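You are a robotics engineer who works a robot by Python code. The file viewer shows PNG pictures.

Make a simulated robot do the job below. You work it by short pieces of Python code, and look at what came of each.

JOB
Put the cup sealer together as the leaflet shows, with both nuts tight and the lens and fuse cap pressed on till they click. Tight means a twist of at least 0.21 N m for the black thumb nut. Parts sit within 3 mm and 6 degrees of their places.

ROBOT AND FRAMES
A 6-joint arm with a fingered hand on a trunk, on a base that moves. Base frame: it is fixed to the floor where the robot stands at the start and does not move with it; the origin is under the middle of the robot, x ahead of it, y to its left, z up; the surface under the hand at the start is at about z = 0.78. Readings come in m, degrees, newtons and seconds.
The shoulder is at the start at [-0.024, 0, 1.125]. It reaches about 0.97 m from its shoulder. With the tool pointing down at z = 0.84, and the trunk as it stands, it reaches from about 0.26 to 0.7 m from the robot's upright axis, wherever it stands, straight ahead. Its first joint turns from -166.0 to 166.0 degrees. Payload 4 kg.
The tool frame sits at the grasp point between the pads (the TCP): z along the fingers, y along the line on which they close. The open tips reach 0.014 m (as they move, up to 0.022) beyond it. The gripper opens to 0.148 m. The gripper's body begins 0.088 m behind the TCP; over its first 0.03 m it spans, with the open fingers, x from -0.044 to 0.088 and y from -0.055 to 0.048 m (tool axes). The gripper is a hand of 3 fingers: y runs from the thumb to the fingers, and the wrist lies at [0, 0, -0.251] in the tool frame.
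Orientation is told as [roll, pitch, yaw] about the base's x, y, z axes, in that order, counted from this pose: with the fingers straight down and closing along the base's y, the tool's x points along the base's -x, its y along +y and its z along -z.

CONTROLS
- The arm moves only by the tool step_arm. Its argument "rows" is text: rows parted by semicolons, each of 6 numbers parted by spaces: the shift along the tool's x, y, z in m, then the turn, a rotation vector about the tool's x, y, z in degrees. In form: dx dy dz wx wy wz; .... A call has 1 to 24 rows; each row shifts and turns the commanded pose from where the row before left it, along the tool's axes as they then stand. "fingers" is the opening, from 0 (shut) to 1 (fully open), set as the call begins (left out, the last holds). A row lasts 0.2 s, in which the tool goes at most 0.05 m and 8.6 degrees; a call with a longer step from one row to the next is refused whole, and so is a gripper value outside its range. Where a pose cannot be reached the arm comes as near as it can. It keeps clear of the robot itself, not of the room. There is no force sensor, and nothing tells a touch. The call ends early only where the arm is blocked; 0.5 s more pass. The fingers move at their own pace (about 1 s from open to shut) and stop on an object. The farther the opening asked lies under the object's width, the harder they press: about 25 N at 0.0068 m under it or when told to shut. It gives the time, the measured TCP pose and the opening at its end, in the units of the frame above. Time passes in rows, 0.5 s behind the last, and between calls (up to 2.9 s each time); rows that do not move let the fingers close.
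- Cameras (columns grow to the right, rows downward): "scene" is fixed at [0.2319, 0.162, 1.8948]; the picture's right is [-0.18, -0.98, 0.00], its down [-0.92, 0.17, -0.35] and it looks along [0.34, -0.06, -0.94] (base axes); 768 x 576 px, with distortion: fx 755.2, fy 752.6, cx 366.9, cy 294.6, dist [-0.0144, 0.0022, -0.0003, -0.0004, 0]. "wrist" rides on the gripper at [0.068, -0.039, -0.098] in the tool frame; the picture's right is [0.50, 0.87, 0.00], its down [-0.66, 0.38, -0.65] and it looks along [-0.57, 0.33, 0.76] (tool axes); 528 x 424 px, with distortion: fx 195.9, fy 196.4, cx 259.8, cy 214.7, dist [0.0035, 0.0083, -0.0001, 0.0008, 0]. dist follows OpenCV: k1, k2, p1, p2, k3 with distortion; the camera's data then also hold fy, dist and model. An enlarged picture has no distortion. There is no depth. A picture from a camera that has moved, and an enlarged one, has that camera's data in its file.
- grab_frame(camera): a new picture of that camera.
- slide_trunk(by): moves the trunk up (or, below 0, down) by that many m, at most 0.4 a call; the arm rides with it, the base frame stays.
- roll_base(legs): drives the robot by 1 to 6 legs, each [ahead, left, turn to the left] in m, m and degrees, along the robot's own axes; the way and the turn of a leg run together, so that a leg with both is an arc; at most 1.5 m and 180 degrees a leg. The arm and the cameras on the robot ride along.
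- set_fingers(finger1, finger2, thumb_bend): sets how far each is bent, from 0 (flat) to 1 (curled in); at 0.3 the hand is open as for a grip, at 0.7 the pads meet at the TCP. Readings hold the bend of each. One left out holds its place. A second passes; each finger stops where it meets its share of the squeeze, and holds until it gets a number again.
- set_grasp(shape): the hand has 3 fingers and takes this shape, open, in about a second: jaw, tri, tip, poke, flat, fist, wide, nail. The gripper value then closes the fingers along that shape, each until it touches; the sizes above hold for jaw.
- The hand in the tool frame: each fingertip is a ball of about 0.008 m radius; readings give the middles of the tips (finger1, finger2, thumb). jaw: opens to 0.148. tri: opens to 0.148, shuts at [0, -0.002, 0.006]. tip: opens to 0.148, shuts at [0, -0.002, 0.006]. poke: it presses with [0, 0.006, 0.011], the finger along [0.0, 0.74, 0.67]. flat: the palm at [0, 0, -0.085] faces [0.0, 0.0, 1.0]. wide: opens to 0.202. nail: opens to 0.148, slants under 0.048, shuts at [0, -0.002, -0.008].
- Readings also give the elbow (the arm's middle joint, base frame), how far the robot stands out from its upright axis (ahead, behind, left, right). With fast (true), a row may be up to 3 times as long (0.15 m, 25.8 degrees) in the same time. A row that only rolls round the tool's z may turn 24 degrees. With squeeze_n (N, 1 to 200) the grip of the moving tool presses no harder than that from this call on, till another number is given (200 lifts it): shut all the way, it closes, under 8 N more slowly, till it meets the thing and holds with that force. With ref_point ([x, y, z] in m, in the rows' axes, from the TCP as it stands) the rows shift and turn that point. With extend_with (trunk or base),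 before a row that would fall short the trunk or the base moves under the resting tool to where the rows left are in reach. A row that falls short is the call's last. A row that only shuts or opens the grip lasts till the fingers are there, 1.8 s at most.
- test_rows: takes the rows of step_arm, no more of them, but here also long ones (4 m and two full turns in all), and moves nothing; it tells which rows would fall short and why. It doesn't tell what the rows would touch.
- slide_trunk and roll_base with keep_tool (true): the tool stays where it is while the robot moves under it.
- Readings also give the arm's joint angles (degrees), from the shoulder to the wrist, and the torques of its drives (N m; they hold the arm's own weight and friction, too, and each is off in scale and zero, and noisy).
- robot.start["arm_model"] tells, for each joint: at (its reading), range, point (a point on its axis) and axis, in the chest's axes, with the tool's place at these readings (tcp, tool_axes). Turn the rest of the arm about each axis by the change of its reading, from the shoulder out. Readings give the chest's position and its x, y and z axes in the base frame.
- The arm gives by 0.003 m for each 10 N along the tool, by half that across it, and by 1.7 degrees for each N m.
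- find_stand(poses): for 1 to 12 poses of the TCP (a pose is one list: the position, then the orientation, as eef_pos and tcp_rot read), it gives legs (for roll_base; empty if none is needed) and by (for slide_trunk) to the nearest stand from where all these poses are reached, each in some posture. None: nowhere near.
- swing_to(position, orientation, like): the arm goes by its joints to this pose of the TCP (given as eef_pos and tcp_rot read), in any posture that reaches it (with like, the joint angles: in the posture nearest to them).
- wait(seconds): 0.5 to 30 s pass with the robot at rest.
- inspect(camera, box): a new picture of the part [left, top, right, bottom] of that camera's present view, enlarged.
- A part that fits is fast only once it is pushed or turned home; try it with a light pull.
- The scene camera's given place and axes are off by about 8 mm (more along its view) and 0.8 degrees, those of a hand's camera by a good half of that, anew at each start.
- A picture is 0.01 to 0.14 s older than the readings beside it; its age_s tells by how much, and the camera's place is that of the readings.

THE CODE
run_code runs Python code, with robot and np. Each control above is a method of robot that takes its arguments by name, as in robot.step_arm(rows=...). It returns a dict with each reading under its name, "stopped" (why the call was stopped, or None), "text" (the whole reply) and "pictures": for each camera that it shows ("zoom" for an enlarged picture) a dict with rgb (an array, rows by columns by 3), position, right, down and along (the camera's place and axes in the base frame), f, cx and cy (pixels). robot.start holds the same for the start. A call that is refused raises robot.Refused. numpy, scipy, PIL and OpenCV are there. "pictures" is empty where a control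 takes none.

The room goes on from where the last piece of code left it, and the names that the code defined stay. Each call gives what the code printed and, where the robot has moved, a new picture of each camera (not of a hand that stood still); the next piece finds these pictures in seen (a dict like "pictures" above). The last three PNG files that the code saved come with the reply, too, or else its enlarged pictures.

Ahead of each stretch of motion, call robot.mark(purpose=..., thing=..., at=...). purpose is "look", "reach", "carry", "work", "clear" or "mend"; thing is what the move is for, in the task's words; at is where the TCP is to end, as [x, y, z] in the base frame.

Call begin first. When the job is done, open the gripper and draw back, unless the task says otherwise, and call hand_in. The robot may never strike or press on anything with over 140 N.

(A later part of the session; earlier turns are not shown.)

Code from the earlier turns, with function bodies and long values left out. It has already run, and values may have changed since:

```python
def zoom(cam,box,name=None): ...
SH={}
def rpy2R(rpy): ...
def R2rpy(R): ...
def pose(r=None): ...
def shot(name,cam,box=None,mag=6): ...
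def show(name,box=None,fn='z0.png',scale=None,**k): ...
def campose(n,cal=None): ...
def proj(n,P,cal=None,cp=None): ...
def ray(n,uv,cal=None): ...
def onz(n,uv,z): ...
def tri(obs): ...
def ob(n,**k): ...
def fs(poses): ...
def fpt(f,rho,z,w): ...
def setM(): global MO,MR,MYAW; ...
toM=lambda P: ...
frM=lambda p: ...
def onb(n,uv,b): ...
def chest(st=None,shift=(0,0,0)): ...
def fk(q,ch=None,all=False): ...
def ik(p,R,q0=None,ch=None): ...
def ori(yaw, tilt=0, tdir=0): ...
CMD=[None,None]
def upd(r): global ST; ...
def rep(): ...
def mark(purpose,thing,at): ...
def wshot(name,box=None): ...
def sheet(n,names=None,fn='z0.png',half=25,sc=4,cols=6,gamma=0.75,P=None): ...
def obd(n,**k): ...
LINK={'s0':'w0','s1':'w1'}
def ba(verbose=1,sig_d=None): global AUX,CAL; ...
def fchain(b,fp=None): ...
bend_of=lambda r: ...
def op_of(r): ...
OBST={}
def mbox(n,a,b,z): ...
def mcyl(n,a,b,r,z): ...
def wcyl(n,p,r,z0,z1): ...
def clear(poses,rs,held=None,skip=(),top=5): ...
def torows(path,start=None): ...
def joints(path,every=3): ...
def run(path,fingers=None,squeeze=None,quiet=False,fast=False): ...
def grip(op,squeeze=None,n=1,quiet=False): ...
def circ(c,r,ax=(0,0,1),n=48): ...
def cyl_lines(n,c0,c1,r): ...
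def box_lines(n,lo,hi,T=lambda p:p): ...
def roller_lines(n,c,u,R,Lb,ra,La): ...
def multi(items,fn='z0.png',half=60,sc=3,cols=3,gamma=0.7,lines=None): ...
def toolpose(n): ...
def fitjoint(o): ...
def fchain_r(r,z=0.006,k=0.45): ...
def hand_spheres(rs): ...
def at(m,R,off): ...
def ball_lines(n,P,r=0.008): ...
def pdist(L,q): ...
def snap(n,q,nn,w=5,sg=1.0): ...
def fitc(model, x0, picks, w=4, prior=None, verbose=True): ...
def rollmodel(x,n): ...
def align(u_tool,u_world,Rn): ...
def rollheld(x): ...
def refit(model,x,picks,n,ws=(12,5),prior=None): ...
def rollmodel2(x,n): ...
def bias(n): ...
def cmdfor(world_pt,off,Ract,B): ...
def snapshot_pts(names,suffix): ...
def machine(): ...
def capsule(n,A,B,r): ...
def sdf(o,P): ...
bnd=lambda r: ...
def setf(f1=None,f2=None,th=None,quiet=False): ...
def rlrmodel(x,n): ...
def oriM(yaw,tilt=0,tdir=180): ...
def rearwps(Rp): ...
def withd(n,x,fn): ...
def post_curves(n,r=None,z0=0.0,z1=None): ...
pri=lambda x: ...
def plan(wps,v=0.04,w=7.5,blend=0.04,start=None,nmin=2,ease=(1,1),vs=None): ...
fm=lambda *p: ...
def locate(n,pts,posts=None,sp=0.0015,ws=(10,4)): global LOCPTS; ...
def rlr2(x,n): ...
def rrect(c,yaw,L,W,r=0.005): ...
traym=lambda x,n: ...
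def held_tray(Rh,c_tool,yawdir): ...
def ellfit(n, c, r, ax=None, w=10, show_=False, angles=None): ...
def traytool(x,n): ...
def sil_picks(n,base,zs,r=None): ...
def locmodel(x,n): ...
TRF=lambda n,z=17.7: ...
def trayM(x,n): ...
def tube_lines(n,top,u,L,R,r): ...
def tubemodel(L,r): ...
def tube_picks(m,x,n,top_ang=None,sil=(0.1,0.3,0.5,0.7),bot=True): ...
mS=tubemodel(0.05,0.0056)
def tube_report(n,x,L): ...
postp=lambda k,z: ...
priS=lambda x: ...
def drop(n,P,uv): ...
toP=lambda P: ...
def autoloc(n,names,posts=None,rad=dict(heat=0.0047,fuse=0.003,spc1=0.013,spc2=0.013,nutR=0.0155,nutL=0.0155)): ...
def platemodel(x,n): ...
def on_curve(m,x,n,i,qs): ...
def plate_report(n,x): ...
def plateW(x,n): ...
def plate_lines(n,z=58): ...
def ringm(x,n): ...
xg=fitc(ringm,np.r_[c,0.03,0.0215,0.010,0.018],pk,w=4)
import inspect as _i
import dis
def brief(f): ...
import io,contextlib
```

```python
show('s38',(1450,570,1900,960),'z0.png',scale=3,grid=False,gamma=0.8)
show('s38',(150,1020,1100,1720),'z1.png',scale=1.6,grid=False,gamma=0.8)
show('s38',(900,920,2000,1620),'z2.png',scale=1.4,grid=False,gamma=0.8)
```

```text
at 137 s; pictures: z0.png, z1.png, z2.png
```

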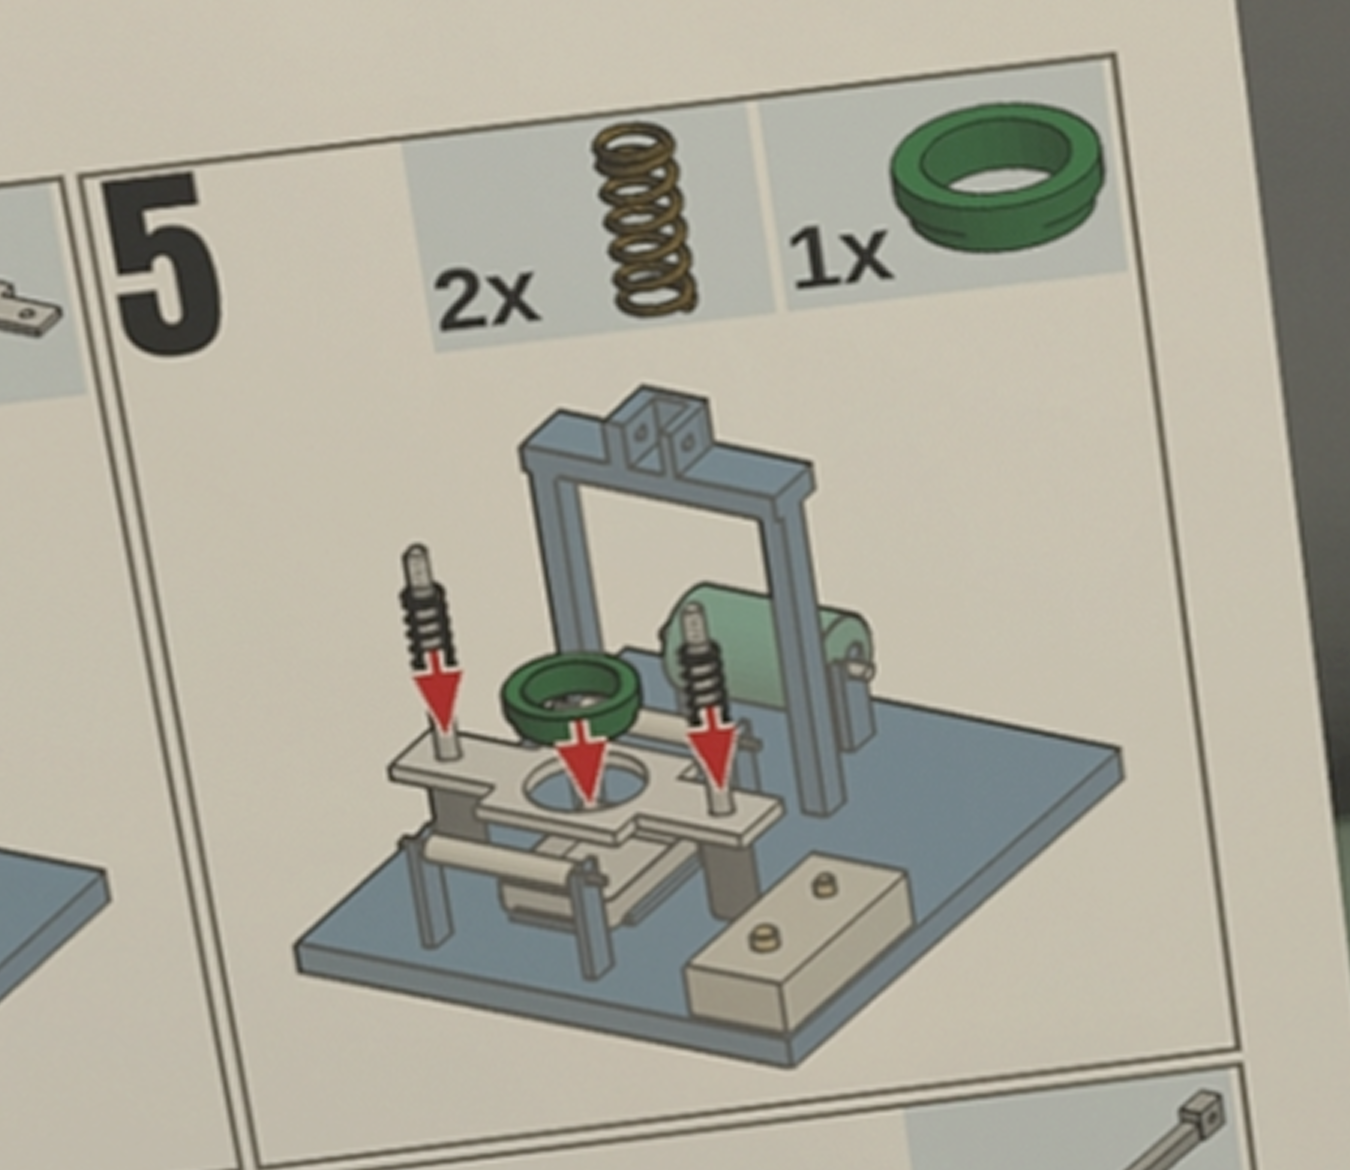

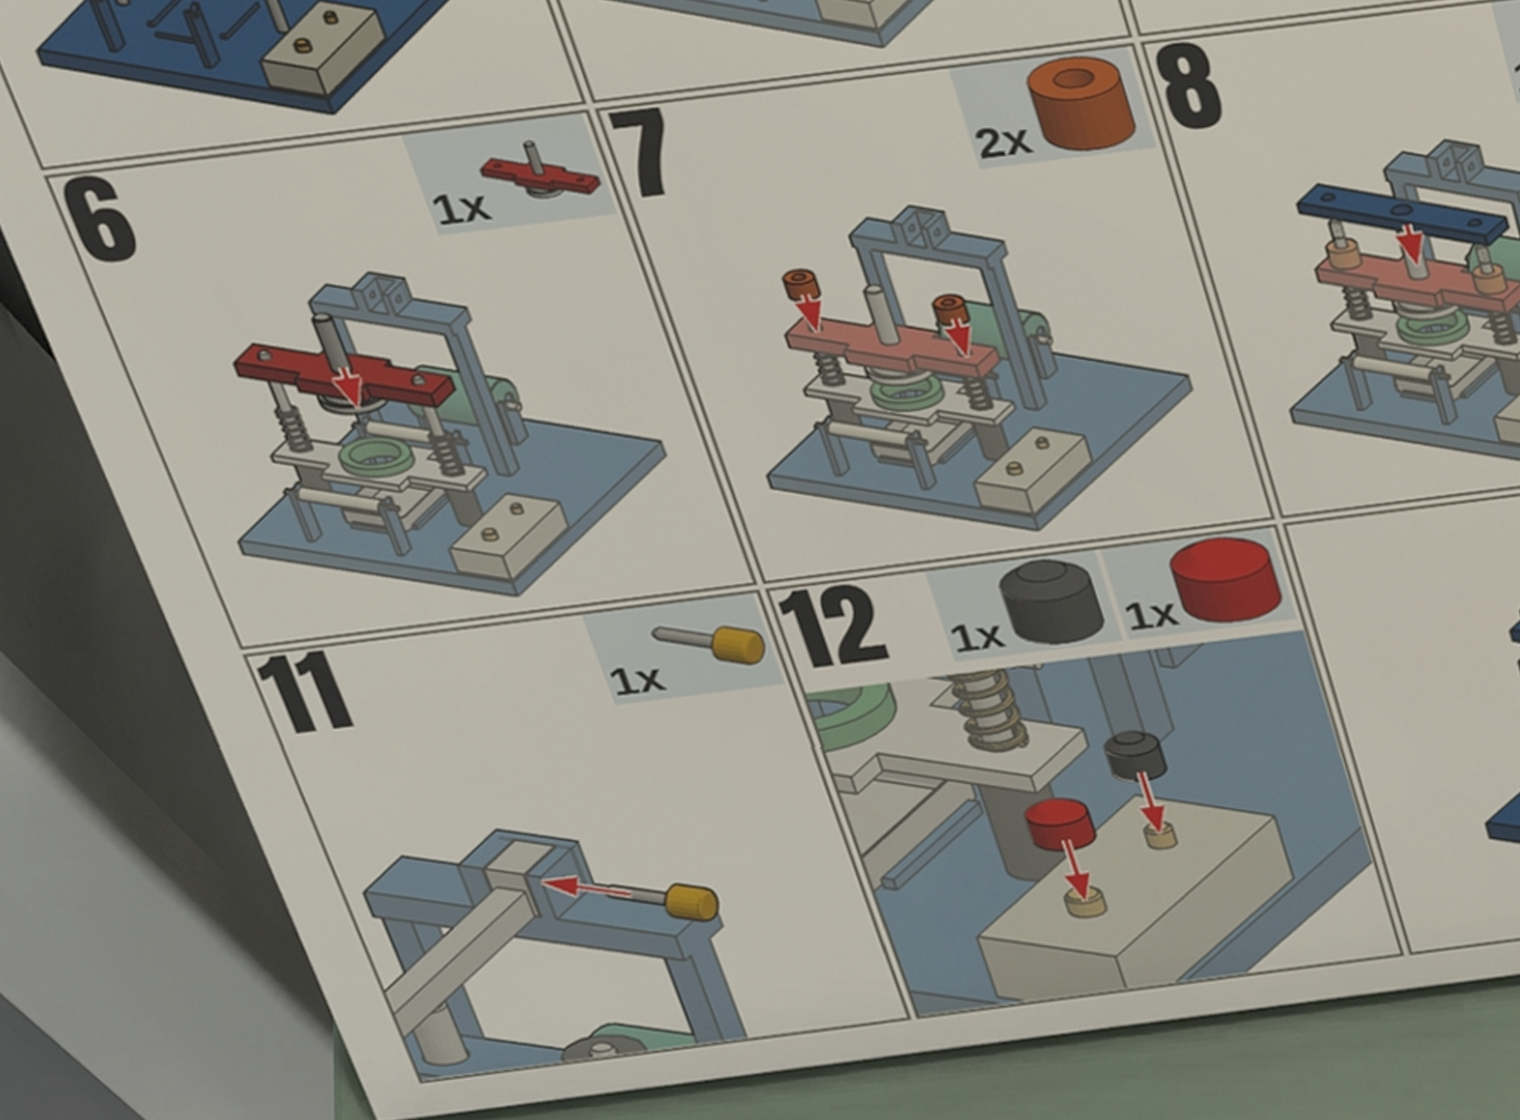

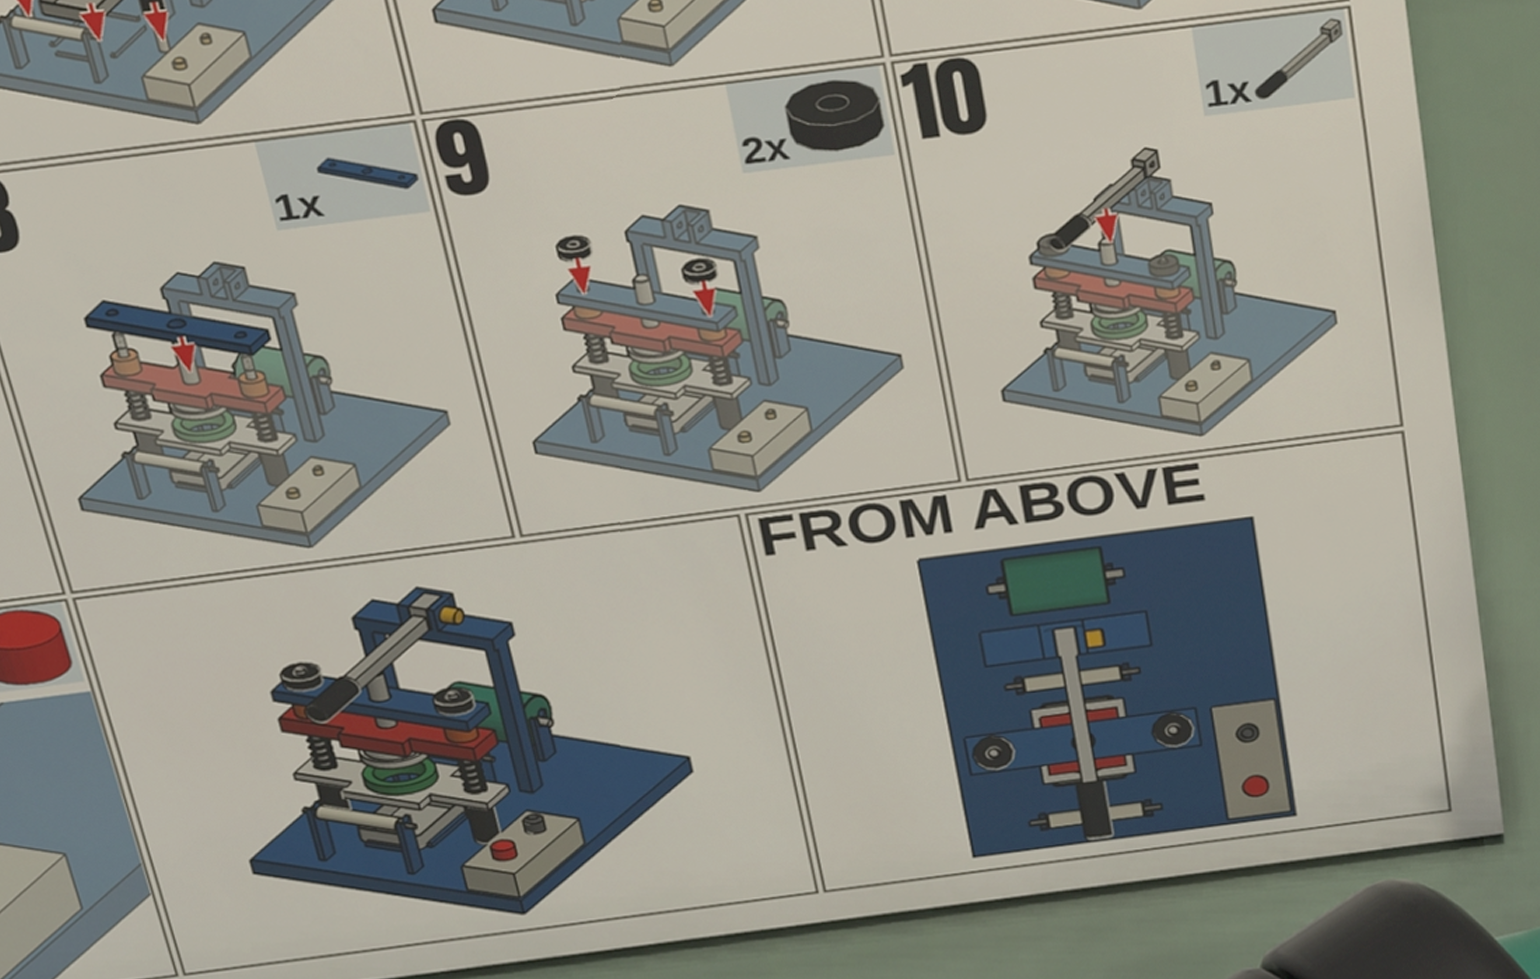

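```python
ringT=np.array(xg[:3])
Rg=ori(-35)
gz=ringT[2]-0.0035+0.006   # TCP height at grip (tips 3.5 mm under the top)
pg=np.array([ringT[0],ringT[1],gz])
p0=CMD[0].copy()
wps=[(p0+[0,0,0.060],CMD[1],0.012),(np.array([pg[0]+0.004,pg[1]-0.05,0.98]),Rg,0.10),(pg+[0,0,0.09],Rg,0.04),(pg+[0,0,0.035],Rg)]
path=plan(wps,v=0.045)
print(len(path)); clear(path,0.048); joints(path)
clear([(pg,Rg)],0.048,skip=('table',))
R0=ori(-25.3)
for r in (0.038,0.046):
    clear([(fm(0,0,z),R0) for z in (200,160,120,100,80,72)],r,top=7)
```

```text
12
clear: [('beam', np.float64(15.2), 'f21', 0), ('legL', np.float64(24.7), 'f21', 0), ('postL', np.float64(26.0), 'th2', 2), ('nutL', np.float64(32.4), 'th2', 11), ('clevis', np.float64(42.8), 'f20', 0)]
12 rows; q end [-52.  54.  72.  -8.  50.   2.] min [-52.  14.  72.  -8.  43. -39.] max [-23.  54. 113.  -4.  56.   2.] maxstep [5. 6. 6. 1. 6. 7.] err 0.0
clear: [('nutL', np.float64(11.8), 'th2', 0), ('lens', np.float64(65.4), 'f22', 0), ('spc2', np.float64(102.0), 'f21', 0), ('peg2', np.float64(121.2), 'f22', 0), ('sprL', np.float64(127.9), 'f21', 0)]
clear: [('plateS', np.float64(0.0), 'f12', 5), ('plateW', np.float64(0.1), 'th2', 5), ('rrear', np.float64(8.5), 'f22', 5), ('clevis', np.float64(13.1), 'f20', 1), ('beam', np.float64(14.7), 'f20', 2), ('postL', np.float64(15.0), 'body', 5), ('postR', np.float64(15.0), 'body', 5)]
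clear: [('plateS', np.float64(1.0), 'f12', 5), ('plateW', np.float64(1.6), 'th2', 5), ('rrear', np.float64(3.3), 'f22', 5), ('clevis', np.float64(9.5), 'f20', 1), ('beam', np.float64(10.8), 'f20', 2), ('postL', np.float64(15.0), 'body', 5), ('postR', np.float64(15.0), 'body', 5)]
at 137 s; pictures: none, as the robot has not moved
```

```python
mark('reach','green ring',pg)
run(path,fingers=op_of(0.048),squeeze=10)
wshot('w39')
show('w39',None,'z0.png',scale=0.45,gamma=0.8,lines=ringm(xg,'w39'))
```

```text
t=139.6 p=[0.4425 0.4944 0.842 ] rot=[0.3, -0.1, -35.1] gap=0.0795 bend=[0.49, 0.49, 0.48] stop=None
   err mm=[ 0.2  0.4 -1.8] deg=[  0.24  -0.21 -25.4 ]
   q=[-52.0, 53.6, 0.0, 72.4, -8.1, 49.4, 2.2] tq=[-2.57, -24.49, -0.53, -5.69, -0.1, -0.12, -0.18]
   tips=[[0.0405, 0.024, 0.006], [-0.0404, 0.0245, 0.0055], [0.0003, -0.0485, 0.0057]] chest=[0.0275, -0.0012, 1.1299]
w39 mount as told [ 0.0456 -0.0663 -0.0989] [  0.02   0.01 -25.24]
at 140 s; pictures: scene, wrist, z0.png
```

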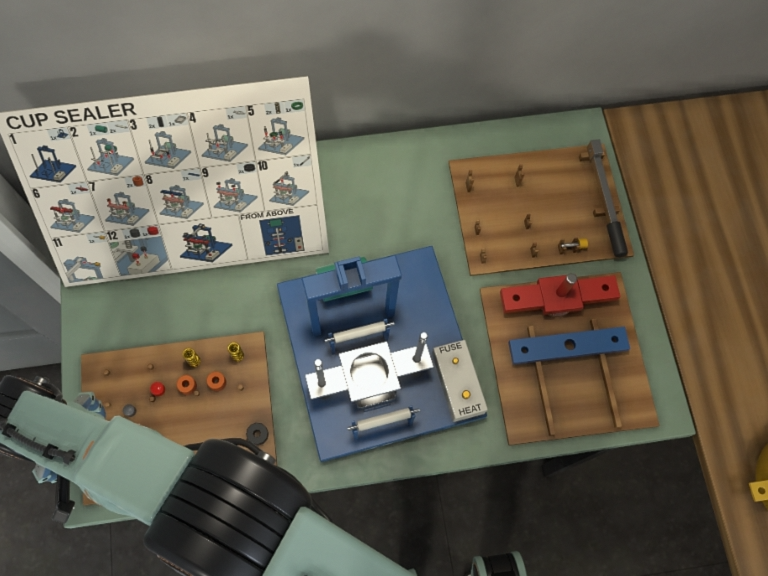

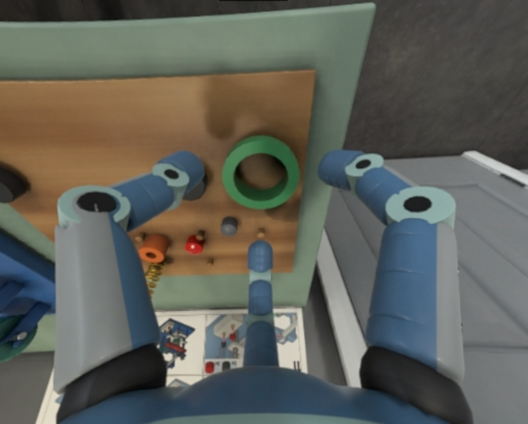

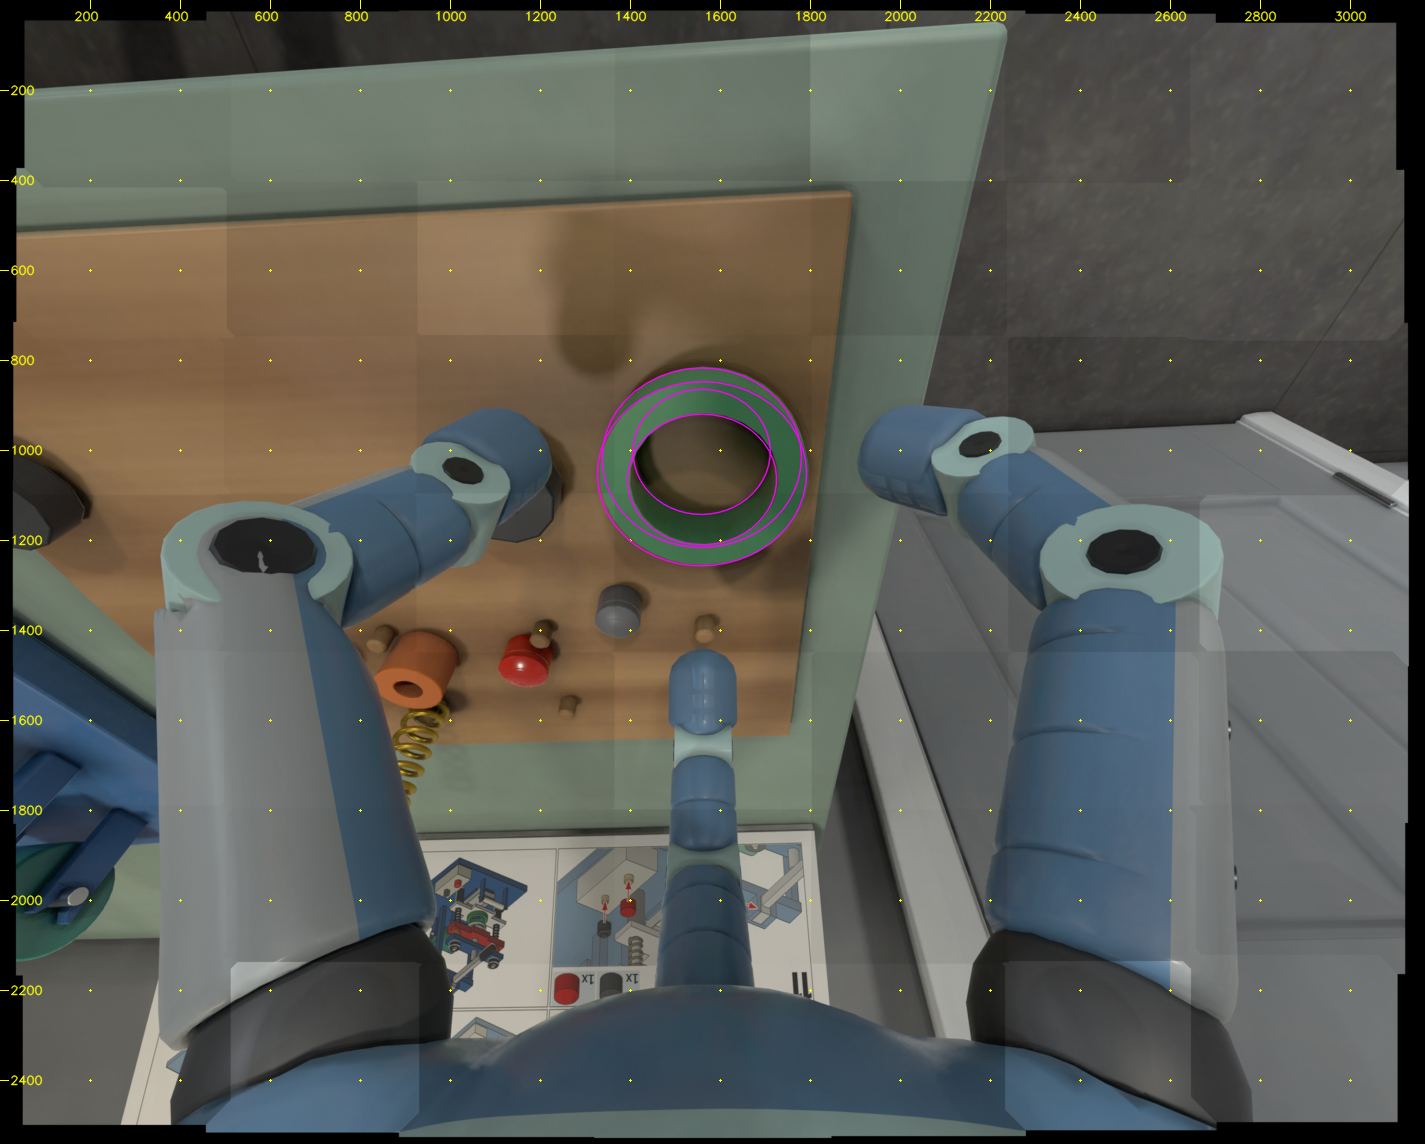

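```python
R0=np.diag([-1.,1.,-1.])
print(np.round(ori(-35)-Rg,6).max(), np.round(pose()[1],3))
def gnames(c):
    out=set()
    for ins in dis.get_instructions(c):
        if ins.opname=='LOAD_GLOBAL': out.add(ins.argval)
    for k_ in c.co_consts:
        if hasattr(k_,'co_code'): out|=gnames(k_)
    return out
used=set()
for k_,v_ in list(globals().items()):
    if hasattr(v_,'__code__') and v_.__code__.co_filename.startswith('code'): used|=gnames(v_.__code__)
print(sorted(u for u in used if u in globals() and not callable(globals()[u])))
rep()
wshot('w39'); shot('s39','scene'); LINK['s39']='w39'
show('w39',(1100,750,1900,1550),'z0.png',scale=1.5,gamma=0.8,lines=ringm(xg,'w39'))
```

```text
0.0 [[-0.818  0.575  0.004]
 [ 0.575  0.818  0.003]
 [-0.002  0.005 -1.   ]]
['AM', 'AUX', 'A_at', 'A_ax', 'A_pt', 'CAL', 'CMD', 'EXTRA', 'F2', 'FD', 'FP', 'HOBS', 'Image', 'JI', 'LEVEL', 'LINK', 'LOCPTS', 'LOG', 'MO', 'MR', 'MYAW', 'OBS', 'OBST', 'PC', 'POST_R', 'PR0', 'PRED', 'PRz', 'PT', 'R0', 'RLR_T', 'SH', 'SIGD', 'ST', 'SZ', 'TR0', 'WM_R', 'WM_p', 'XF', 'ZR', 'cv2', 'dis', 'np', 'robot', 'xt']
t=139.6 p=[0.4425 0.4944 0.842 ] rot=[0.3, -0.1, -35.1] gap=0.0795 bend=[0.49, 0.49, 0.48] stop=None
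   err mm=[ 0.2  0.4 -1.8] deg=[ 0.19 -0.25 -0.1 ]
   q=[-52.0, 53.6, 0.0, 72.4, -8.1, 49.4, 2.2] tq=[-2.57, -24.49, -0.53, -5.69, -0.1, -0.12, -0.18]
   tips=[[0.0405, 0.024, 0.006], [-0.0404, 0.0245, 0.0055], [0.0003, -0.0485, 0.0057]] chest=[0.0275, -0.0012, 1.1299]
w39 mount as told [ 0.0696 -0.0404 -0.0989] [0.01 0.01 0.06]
at 140 s; pictures: z0.png
```

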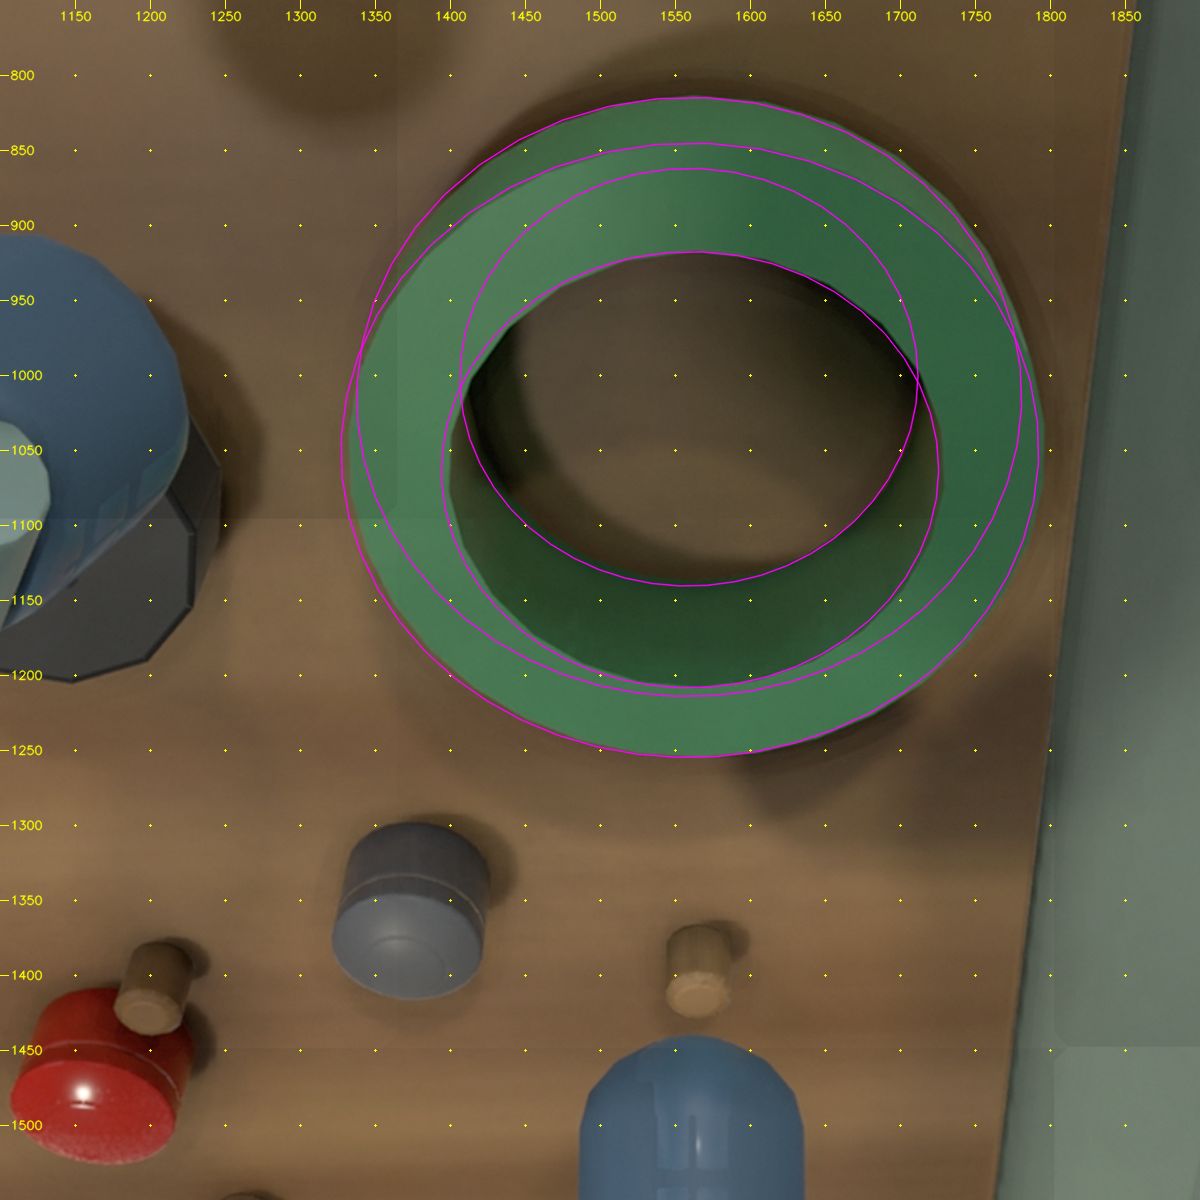

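```python
pg2=pg+np.array([0.0,0.0002,0.0008])
run(plan([(pg2,Rg)],v=0.018),quiet=True)
grip(0,squeeze=10)
wshot('w40',box=(130,60,400,330))
show('w40',(900,500,2200,1700),'z0.png',scale=0.9,gamma=0.8,lines=ringm(xg,'w40'))
```

```text
t=142.5 p=[0.442  0.4945 0.8088] rot=[0.4, -0.1, -35.1] gap=0.0546 bend=[0.55, 0.55, 0.55] stop=None
   err mm=[-0.3  0.3 -0.8] deg=[ 0.27 -0.31 -0.1 ]
   q=[-51.7, 57.0, 0.0, 71.6, -8.4, 46.7, 2.3] tq=[-1.97, -24.74, -0.35, -5.73, -0.1, -0.11, -0.21]
   tips=[[0.0308, 0.0172, 0.0057], [-0.0312, 0.0186, 0.007], [-0.0001, -0.0346, 0.0054]] chest=[0.0274, -0.0012, 1.1299]
w40 mount as told [ 0.0697 -0.0391 -0.098 ] [0.09 0.08 0.08]
at 143 s; pictures: scene, wrist, z0.png
```

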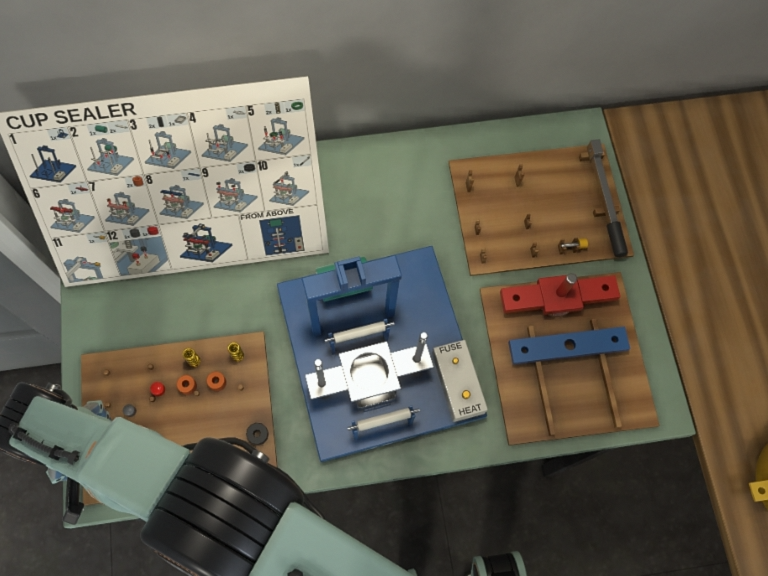

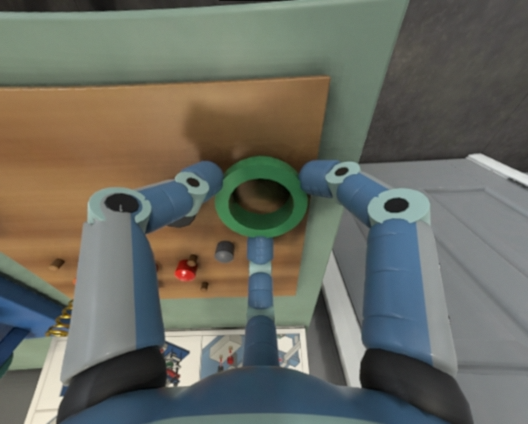

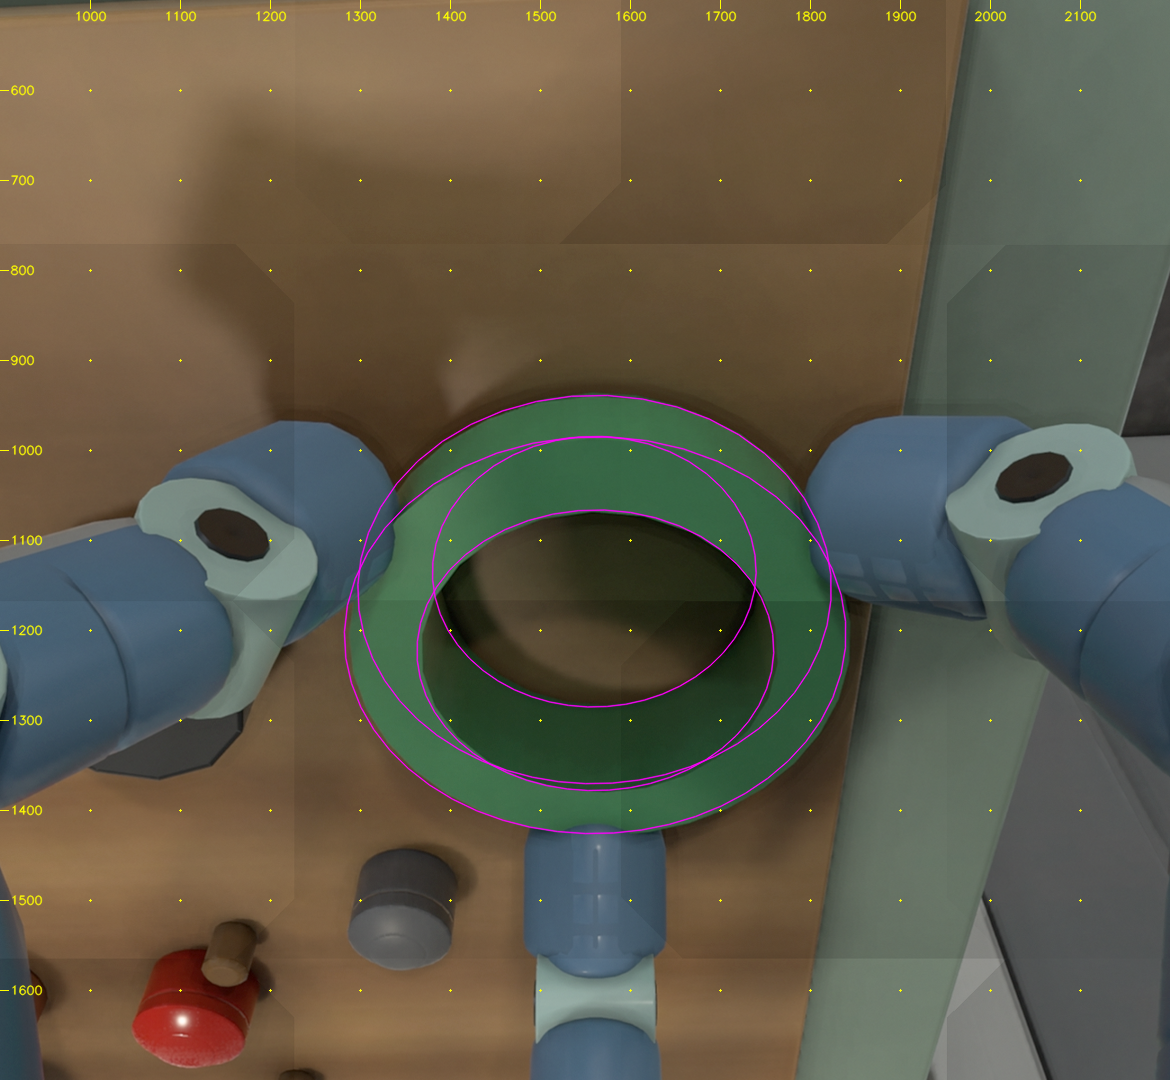

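```python
RM=ori(-25.3)
held=np.array([[0.022*np.cos(t_),0.022*np.sin(t_),0.012,0.008] for t_ in np.linspace(0,6.28,12)])
pe=fm(0,0,85)+np.array([0.0012,-0.0003,0])
wps=[(CMD[0]+[0,0,0.07],Rg,0.04),(np.array([0.445,0.26,1.02]),RM,0.10),(fm(-12,20,225),RM,0.05),(pe+[0,0,0.085],RM,0.03),(pe,RM)]
path=plan(wps,v=0.042,vs=[0.04,0.045,0.045,0.04,0.025])
print(len(path)); clear(path,0.036,held=held,top=7); joints(path)
```

```text
17
clear: [('plateW', np.float64(7.0), 'held', 16), ('plateS', np.float64(7.0), 'held', 16), ('beam', np.float64(12.9), 'f20', 13), ('clevis', np.float64(13.3), 'f20', 13), ('postR', np.float64(15.4), 'body', 16), ('postL', np.float64(16.2), 'body', 16), ('rrear', np.float64(18.5), 'f22', 16)]
17 rows; q end [-13.  26. 118.  -4.  29. -48.] min [-52.  10.  71.  -8.  29. -49.] max [-13.  55. 118.  -3.  51.   2.] maxstep [6. 6. 7. 1. 5. 6.] err 0.0
at 143 s; pictures: none, as the robot has not moved
```

```python
mark('carry','green ring',fm(0,0,73))
run(path)
wshot('w41')
show('w41',(500,300,2700,1900),'z0.png',scale=0.65,gamma=0.8,lines=plate_lines('w41'))
```

```text
t=146.4 p=[0.4828 0.0984 0.8842] rot=[0.0, -0.2, -25.3] gap=0.0548 bend=[0.56, 0.55, 0.55] stop=None
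   err mm=[-0.8 -0.4 -0.9] deg=[-0.09 -0.18  0.  ]
   q=[-13.3, 25.4, 0.0, 118.2, -3.8, 29.0, -48.2] tq=[0.14, -16.6, -0.38, -4.17, -0.18, -0.1, -0.21]
   tips=[[0.0301, 0.0174, 0.0052], [-0.0311, 0.0164, 0.0056], [-0.0001, -0.0346, 0.0054]] chest=[0.0274, -0.0012, 1.1299]
w41 mount as told [ 0.0711 -0.0385 -0.0965] [-0.14  0.08 -0.12]
at 146 s; pictures: scene, wrist, z0.png
```

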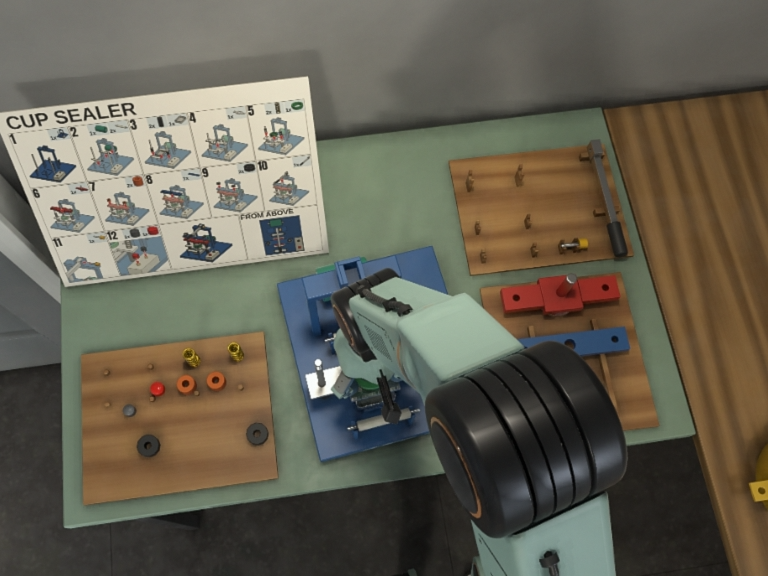

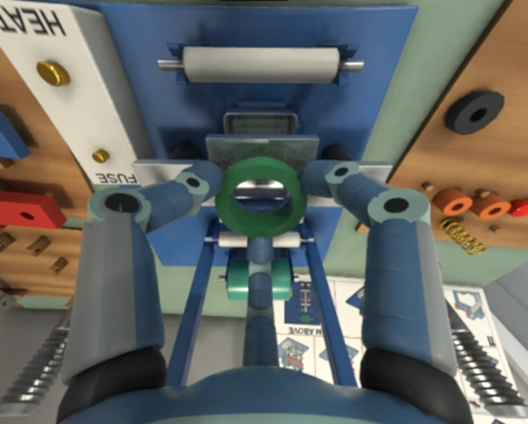

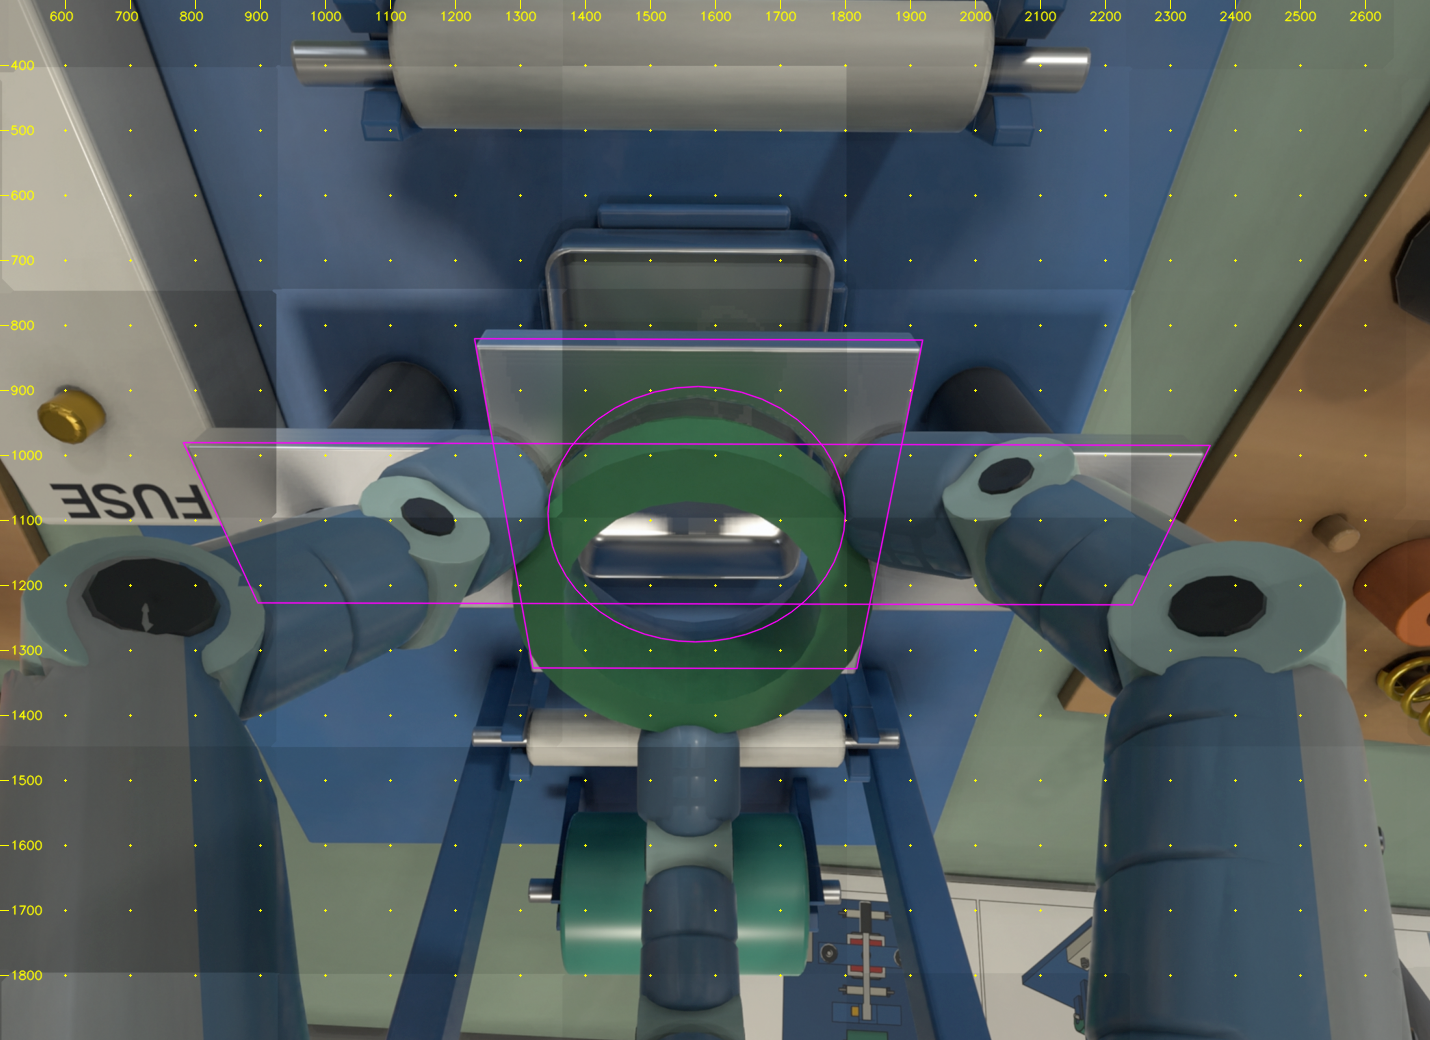

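```python
def plm(x,n):
    c,s=np.cos(x[3]/0.05),np.sin(x[3]/0.05)
    T=lambda a,b,z=0: frM(np.array([x[0]+c*a-s*b,x[1]+s*a+c*b,x[2]+z]))
    h=0.0357;w=0.0177;l=0.0897
    seg=lambda p,q: proj(n,np.array([p,q]))
    return [seg(T(-h,-h),T(-h,h)),seg(T(-h,-h),T(h,-h)),seg(T(-h,h),T(h,h)),seg(T(-w,-l),T(-w,l)),seg(T(w,-l),T(w,l)),seg(T(-w,-l),T(w,-l)),seg(T(-w,l),T(w,l)),seg(T(h,-h),T(h,h)),
            proj(n,circ(T(0,0),0.028))]
pk=[(0,(1300,832)),(0,(1570,834)),(0,(1850,836)),(1,(1240,880)),(1,(1248,940)),(2,(1908,880)),(2,(1898,940)),(3,(850,987)),(3,(1000,988)),(3,(2250,996)),(3,(2330,997)),(4,(1250,1234)),(4,(1900,1238)),(4,(2000,1239)),(5,(810,1030)),(6,(2335,1040)),(6,(2315,1090))]
xp,_=refit(plm,np.array([-0.001,0,0.058,0]),[('w41',i,q) for i,q in pk] and pk,'w41',ws=(8,4))
def rgm(x,n):
    u=np.array([x[3]/0.03,x[4]/0.03,1]);u/=np.linalg.norm(u); c=frM(x[:3]); u=MR@u
    return [proj(n,circ(c,0.0299,u)),proj(n,circ(c,0.0214,u)),proj(n,circ(c-0.0098*u,0.0299,u)),proj(n,circ(c-0.0171*u,0.0214,u))]
x0_=np.r_[toM(toolpose('w41')[0])-[0,0,0.0025],0,0]
show('w41',(1200,780,1950,1480),'z0.png',scale=1.7,gamma=0.6,lines=plm(xp,'w41')+rgm(x0_,'w41'))
print(toM(toolpose('w41')[0]))
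```

```text
fit [-1.2  -0.21 57.98 -0.37] sd [0.07 0.06 0.11 0.05] 
  res [-0.3 -0.9 -2.   0.9  0.6 -0.6 -0.7  1.7 -1.4 -0.9  2.   2.   3.4  0.  -2.3  0.8  0.7]
[ 0.0003 -0.0008  0.0841]
at 146 s; pictures: z0.png
```

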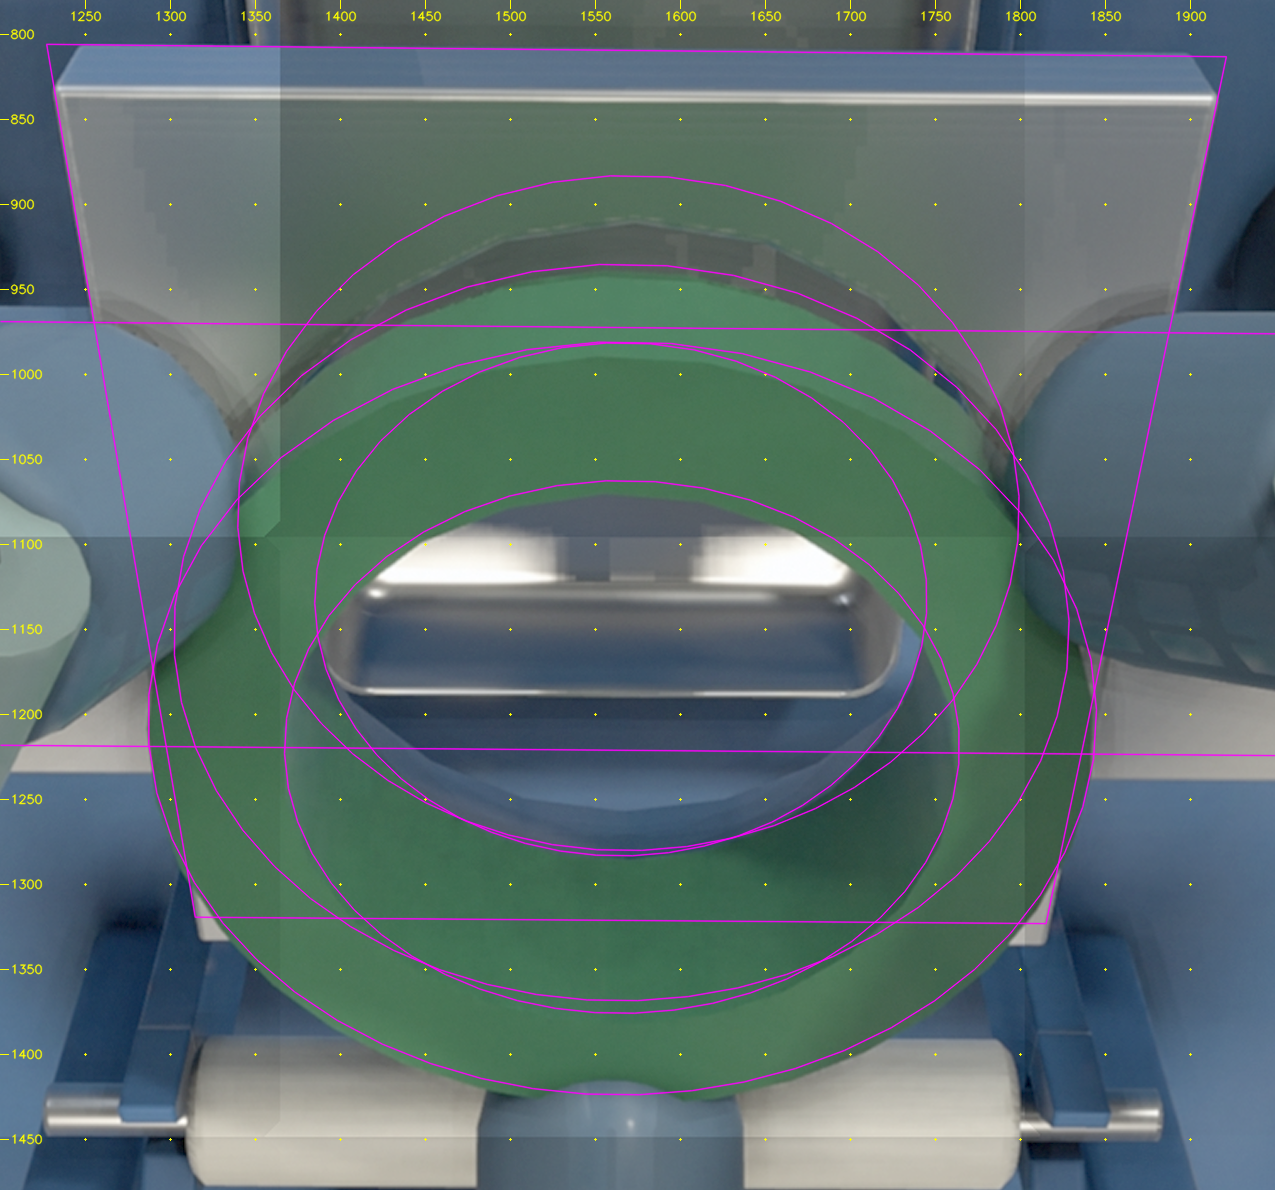

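```python
pk=[(0,(1300,831)),(0,(1570,833)),(0,(1850,835)),(1,(1239,880)),(1,(1249,940)),(2,(1908,880)),(2,(1898,940)),(3,(850,986)),(3,(1000,987)),(3,(2250,995)),(3,(2330,996)),(4,(1250,1234)),(4,(1900,1238)),(4,(2000,1239)),(5,(810,1030)),(6,(2335,1040)),(6,(2315,1090)),(7,(1330,1333)),(7,(1805,1336))]
xp=fitc(plm,np.array([0.001,0,0.058,0]),[('w41',i,q) for i,q in pk],w=4)
pkr=[(0,(1560,989)),(0,(1450,1010)),(0,(1680,1008)),(0,(1288,1220)),(0,(1843,1220)),(0,(1400,1385)),(0,(1720,1392)),(1,(1560,1071)),(1,(1450,1100)),(1,(1680,1100)),(2,(1560,943)),(2,(1450,967)),(2,(1680,965)),(3,(1560,1286)),(3,(1450,1248))]
xr_=fitc(rgm,x0_,[('w41',i,q) for i,q in pkr],w=4,prior=lambda x:np.r_[x[3:5]/0.0005])
show('w41',(1200,780,1950,1480),'z0.png',scale=1.7,gamma=0.6,lines=plm(xp,'w41')+rgm(xr_,'w41'))
```

```text
fit [ 1.1  -0.16 58.14 -0.26] sd [0.08 0.06 0.14 0.05] 
  res [ 0.1  0.4  0.4  0.4  0.5 -0.1 -0.2 -1.  -0.9 -1.2 -1.1  0.5  0.7  0.8 -3.   2.  -0.9  0.7  0.6]
fit [ 1.06 -0.92 81.74  0.21 -0.44] sd [0.16 0.07 0.27 0.14 0.19] 
  res [ 0.  -0.6  0.3 -0.4 -0.8  2.9  1.2  0.1  0.4 -0.2  0.2  0.  -0.  -1.7 -0.7  0.4 -0.9]
at 146 s; pictures: z0.png
```

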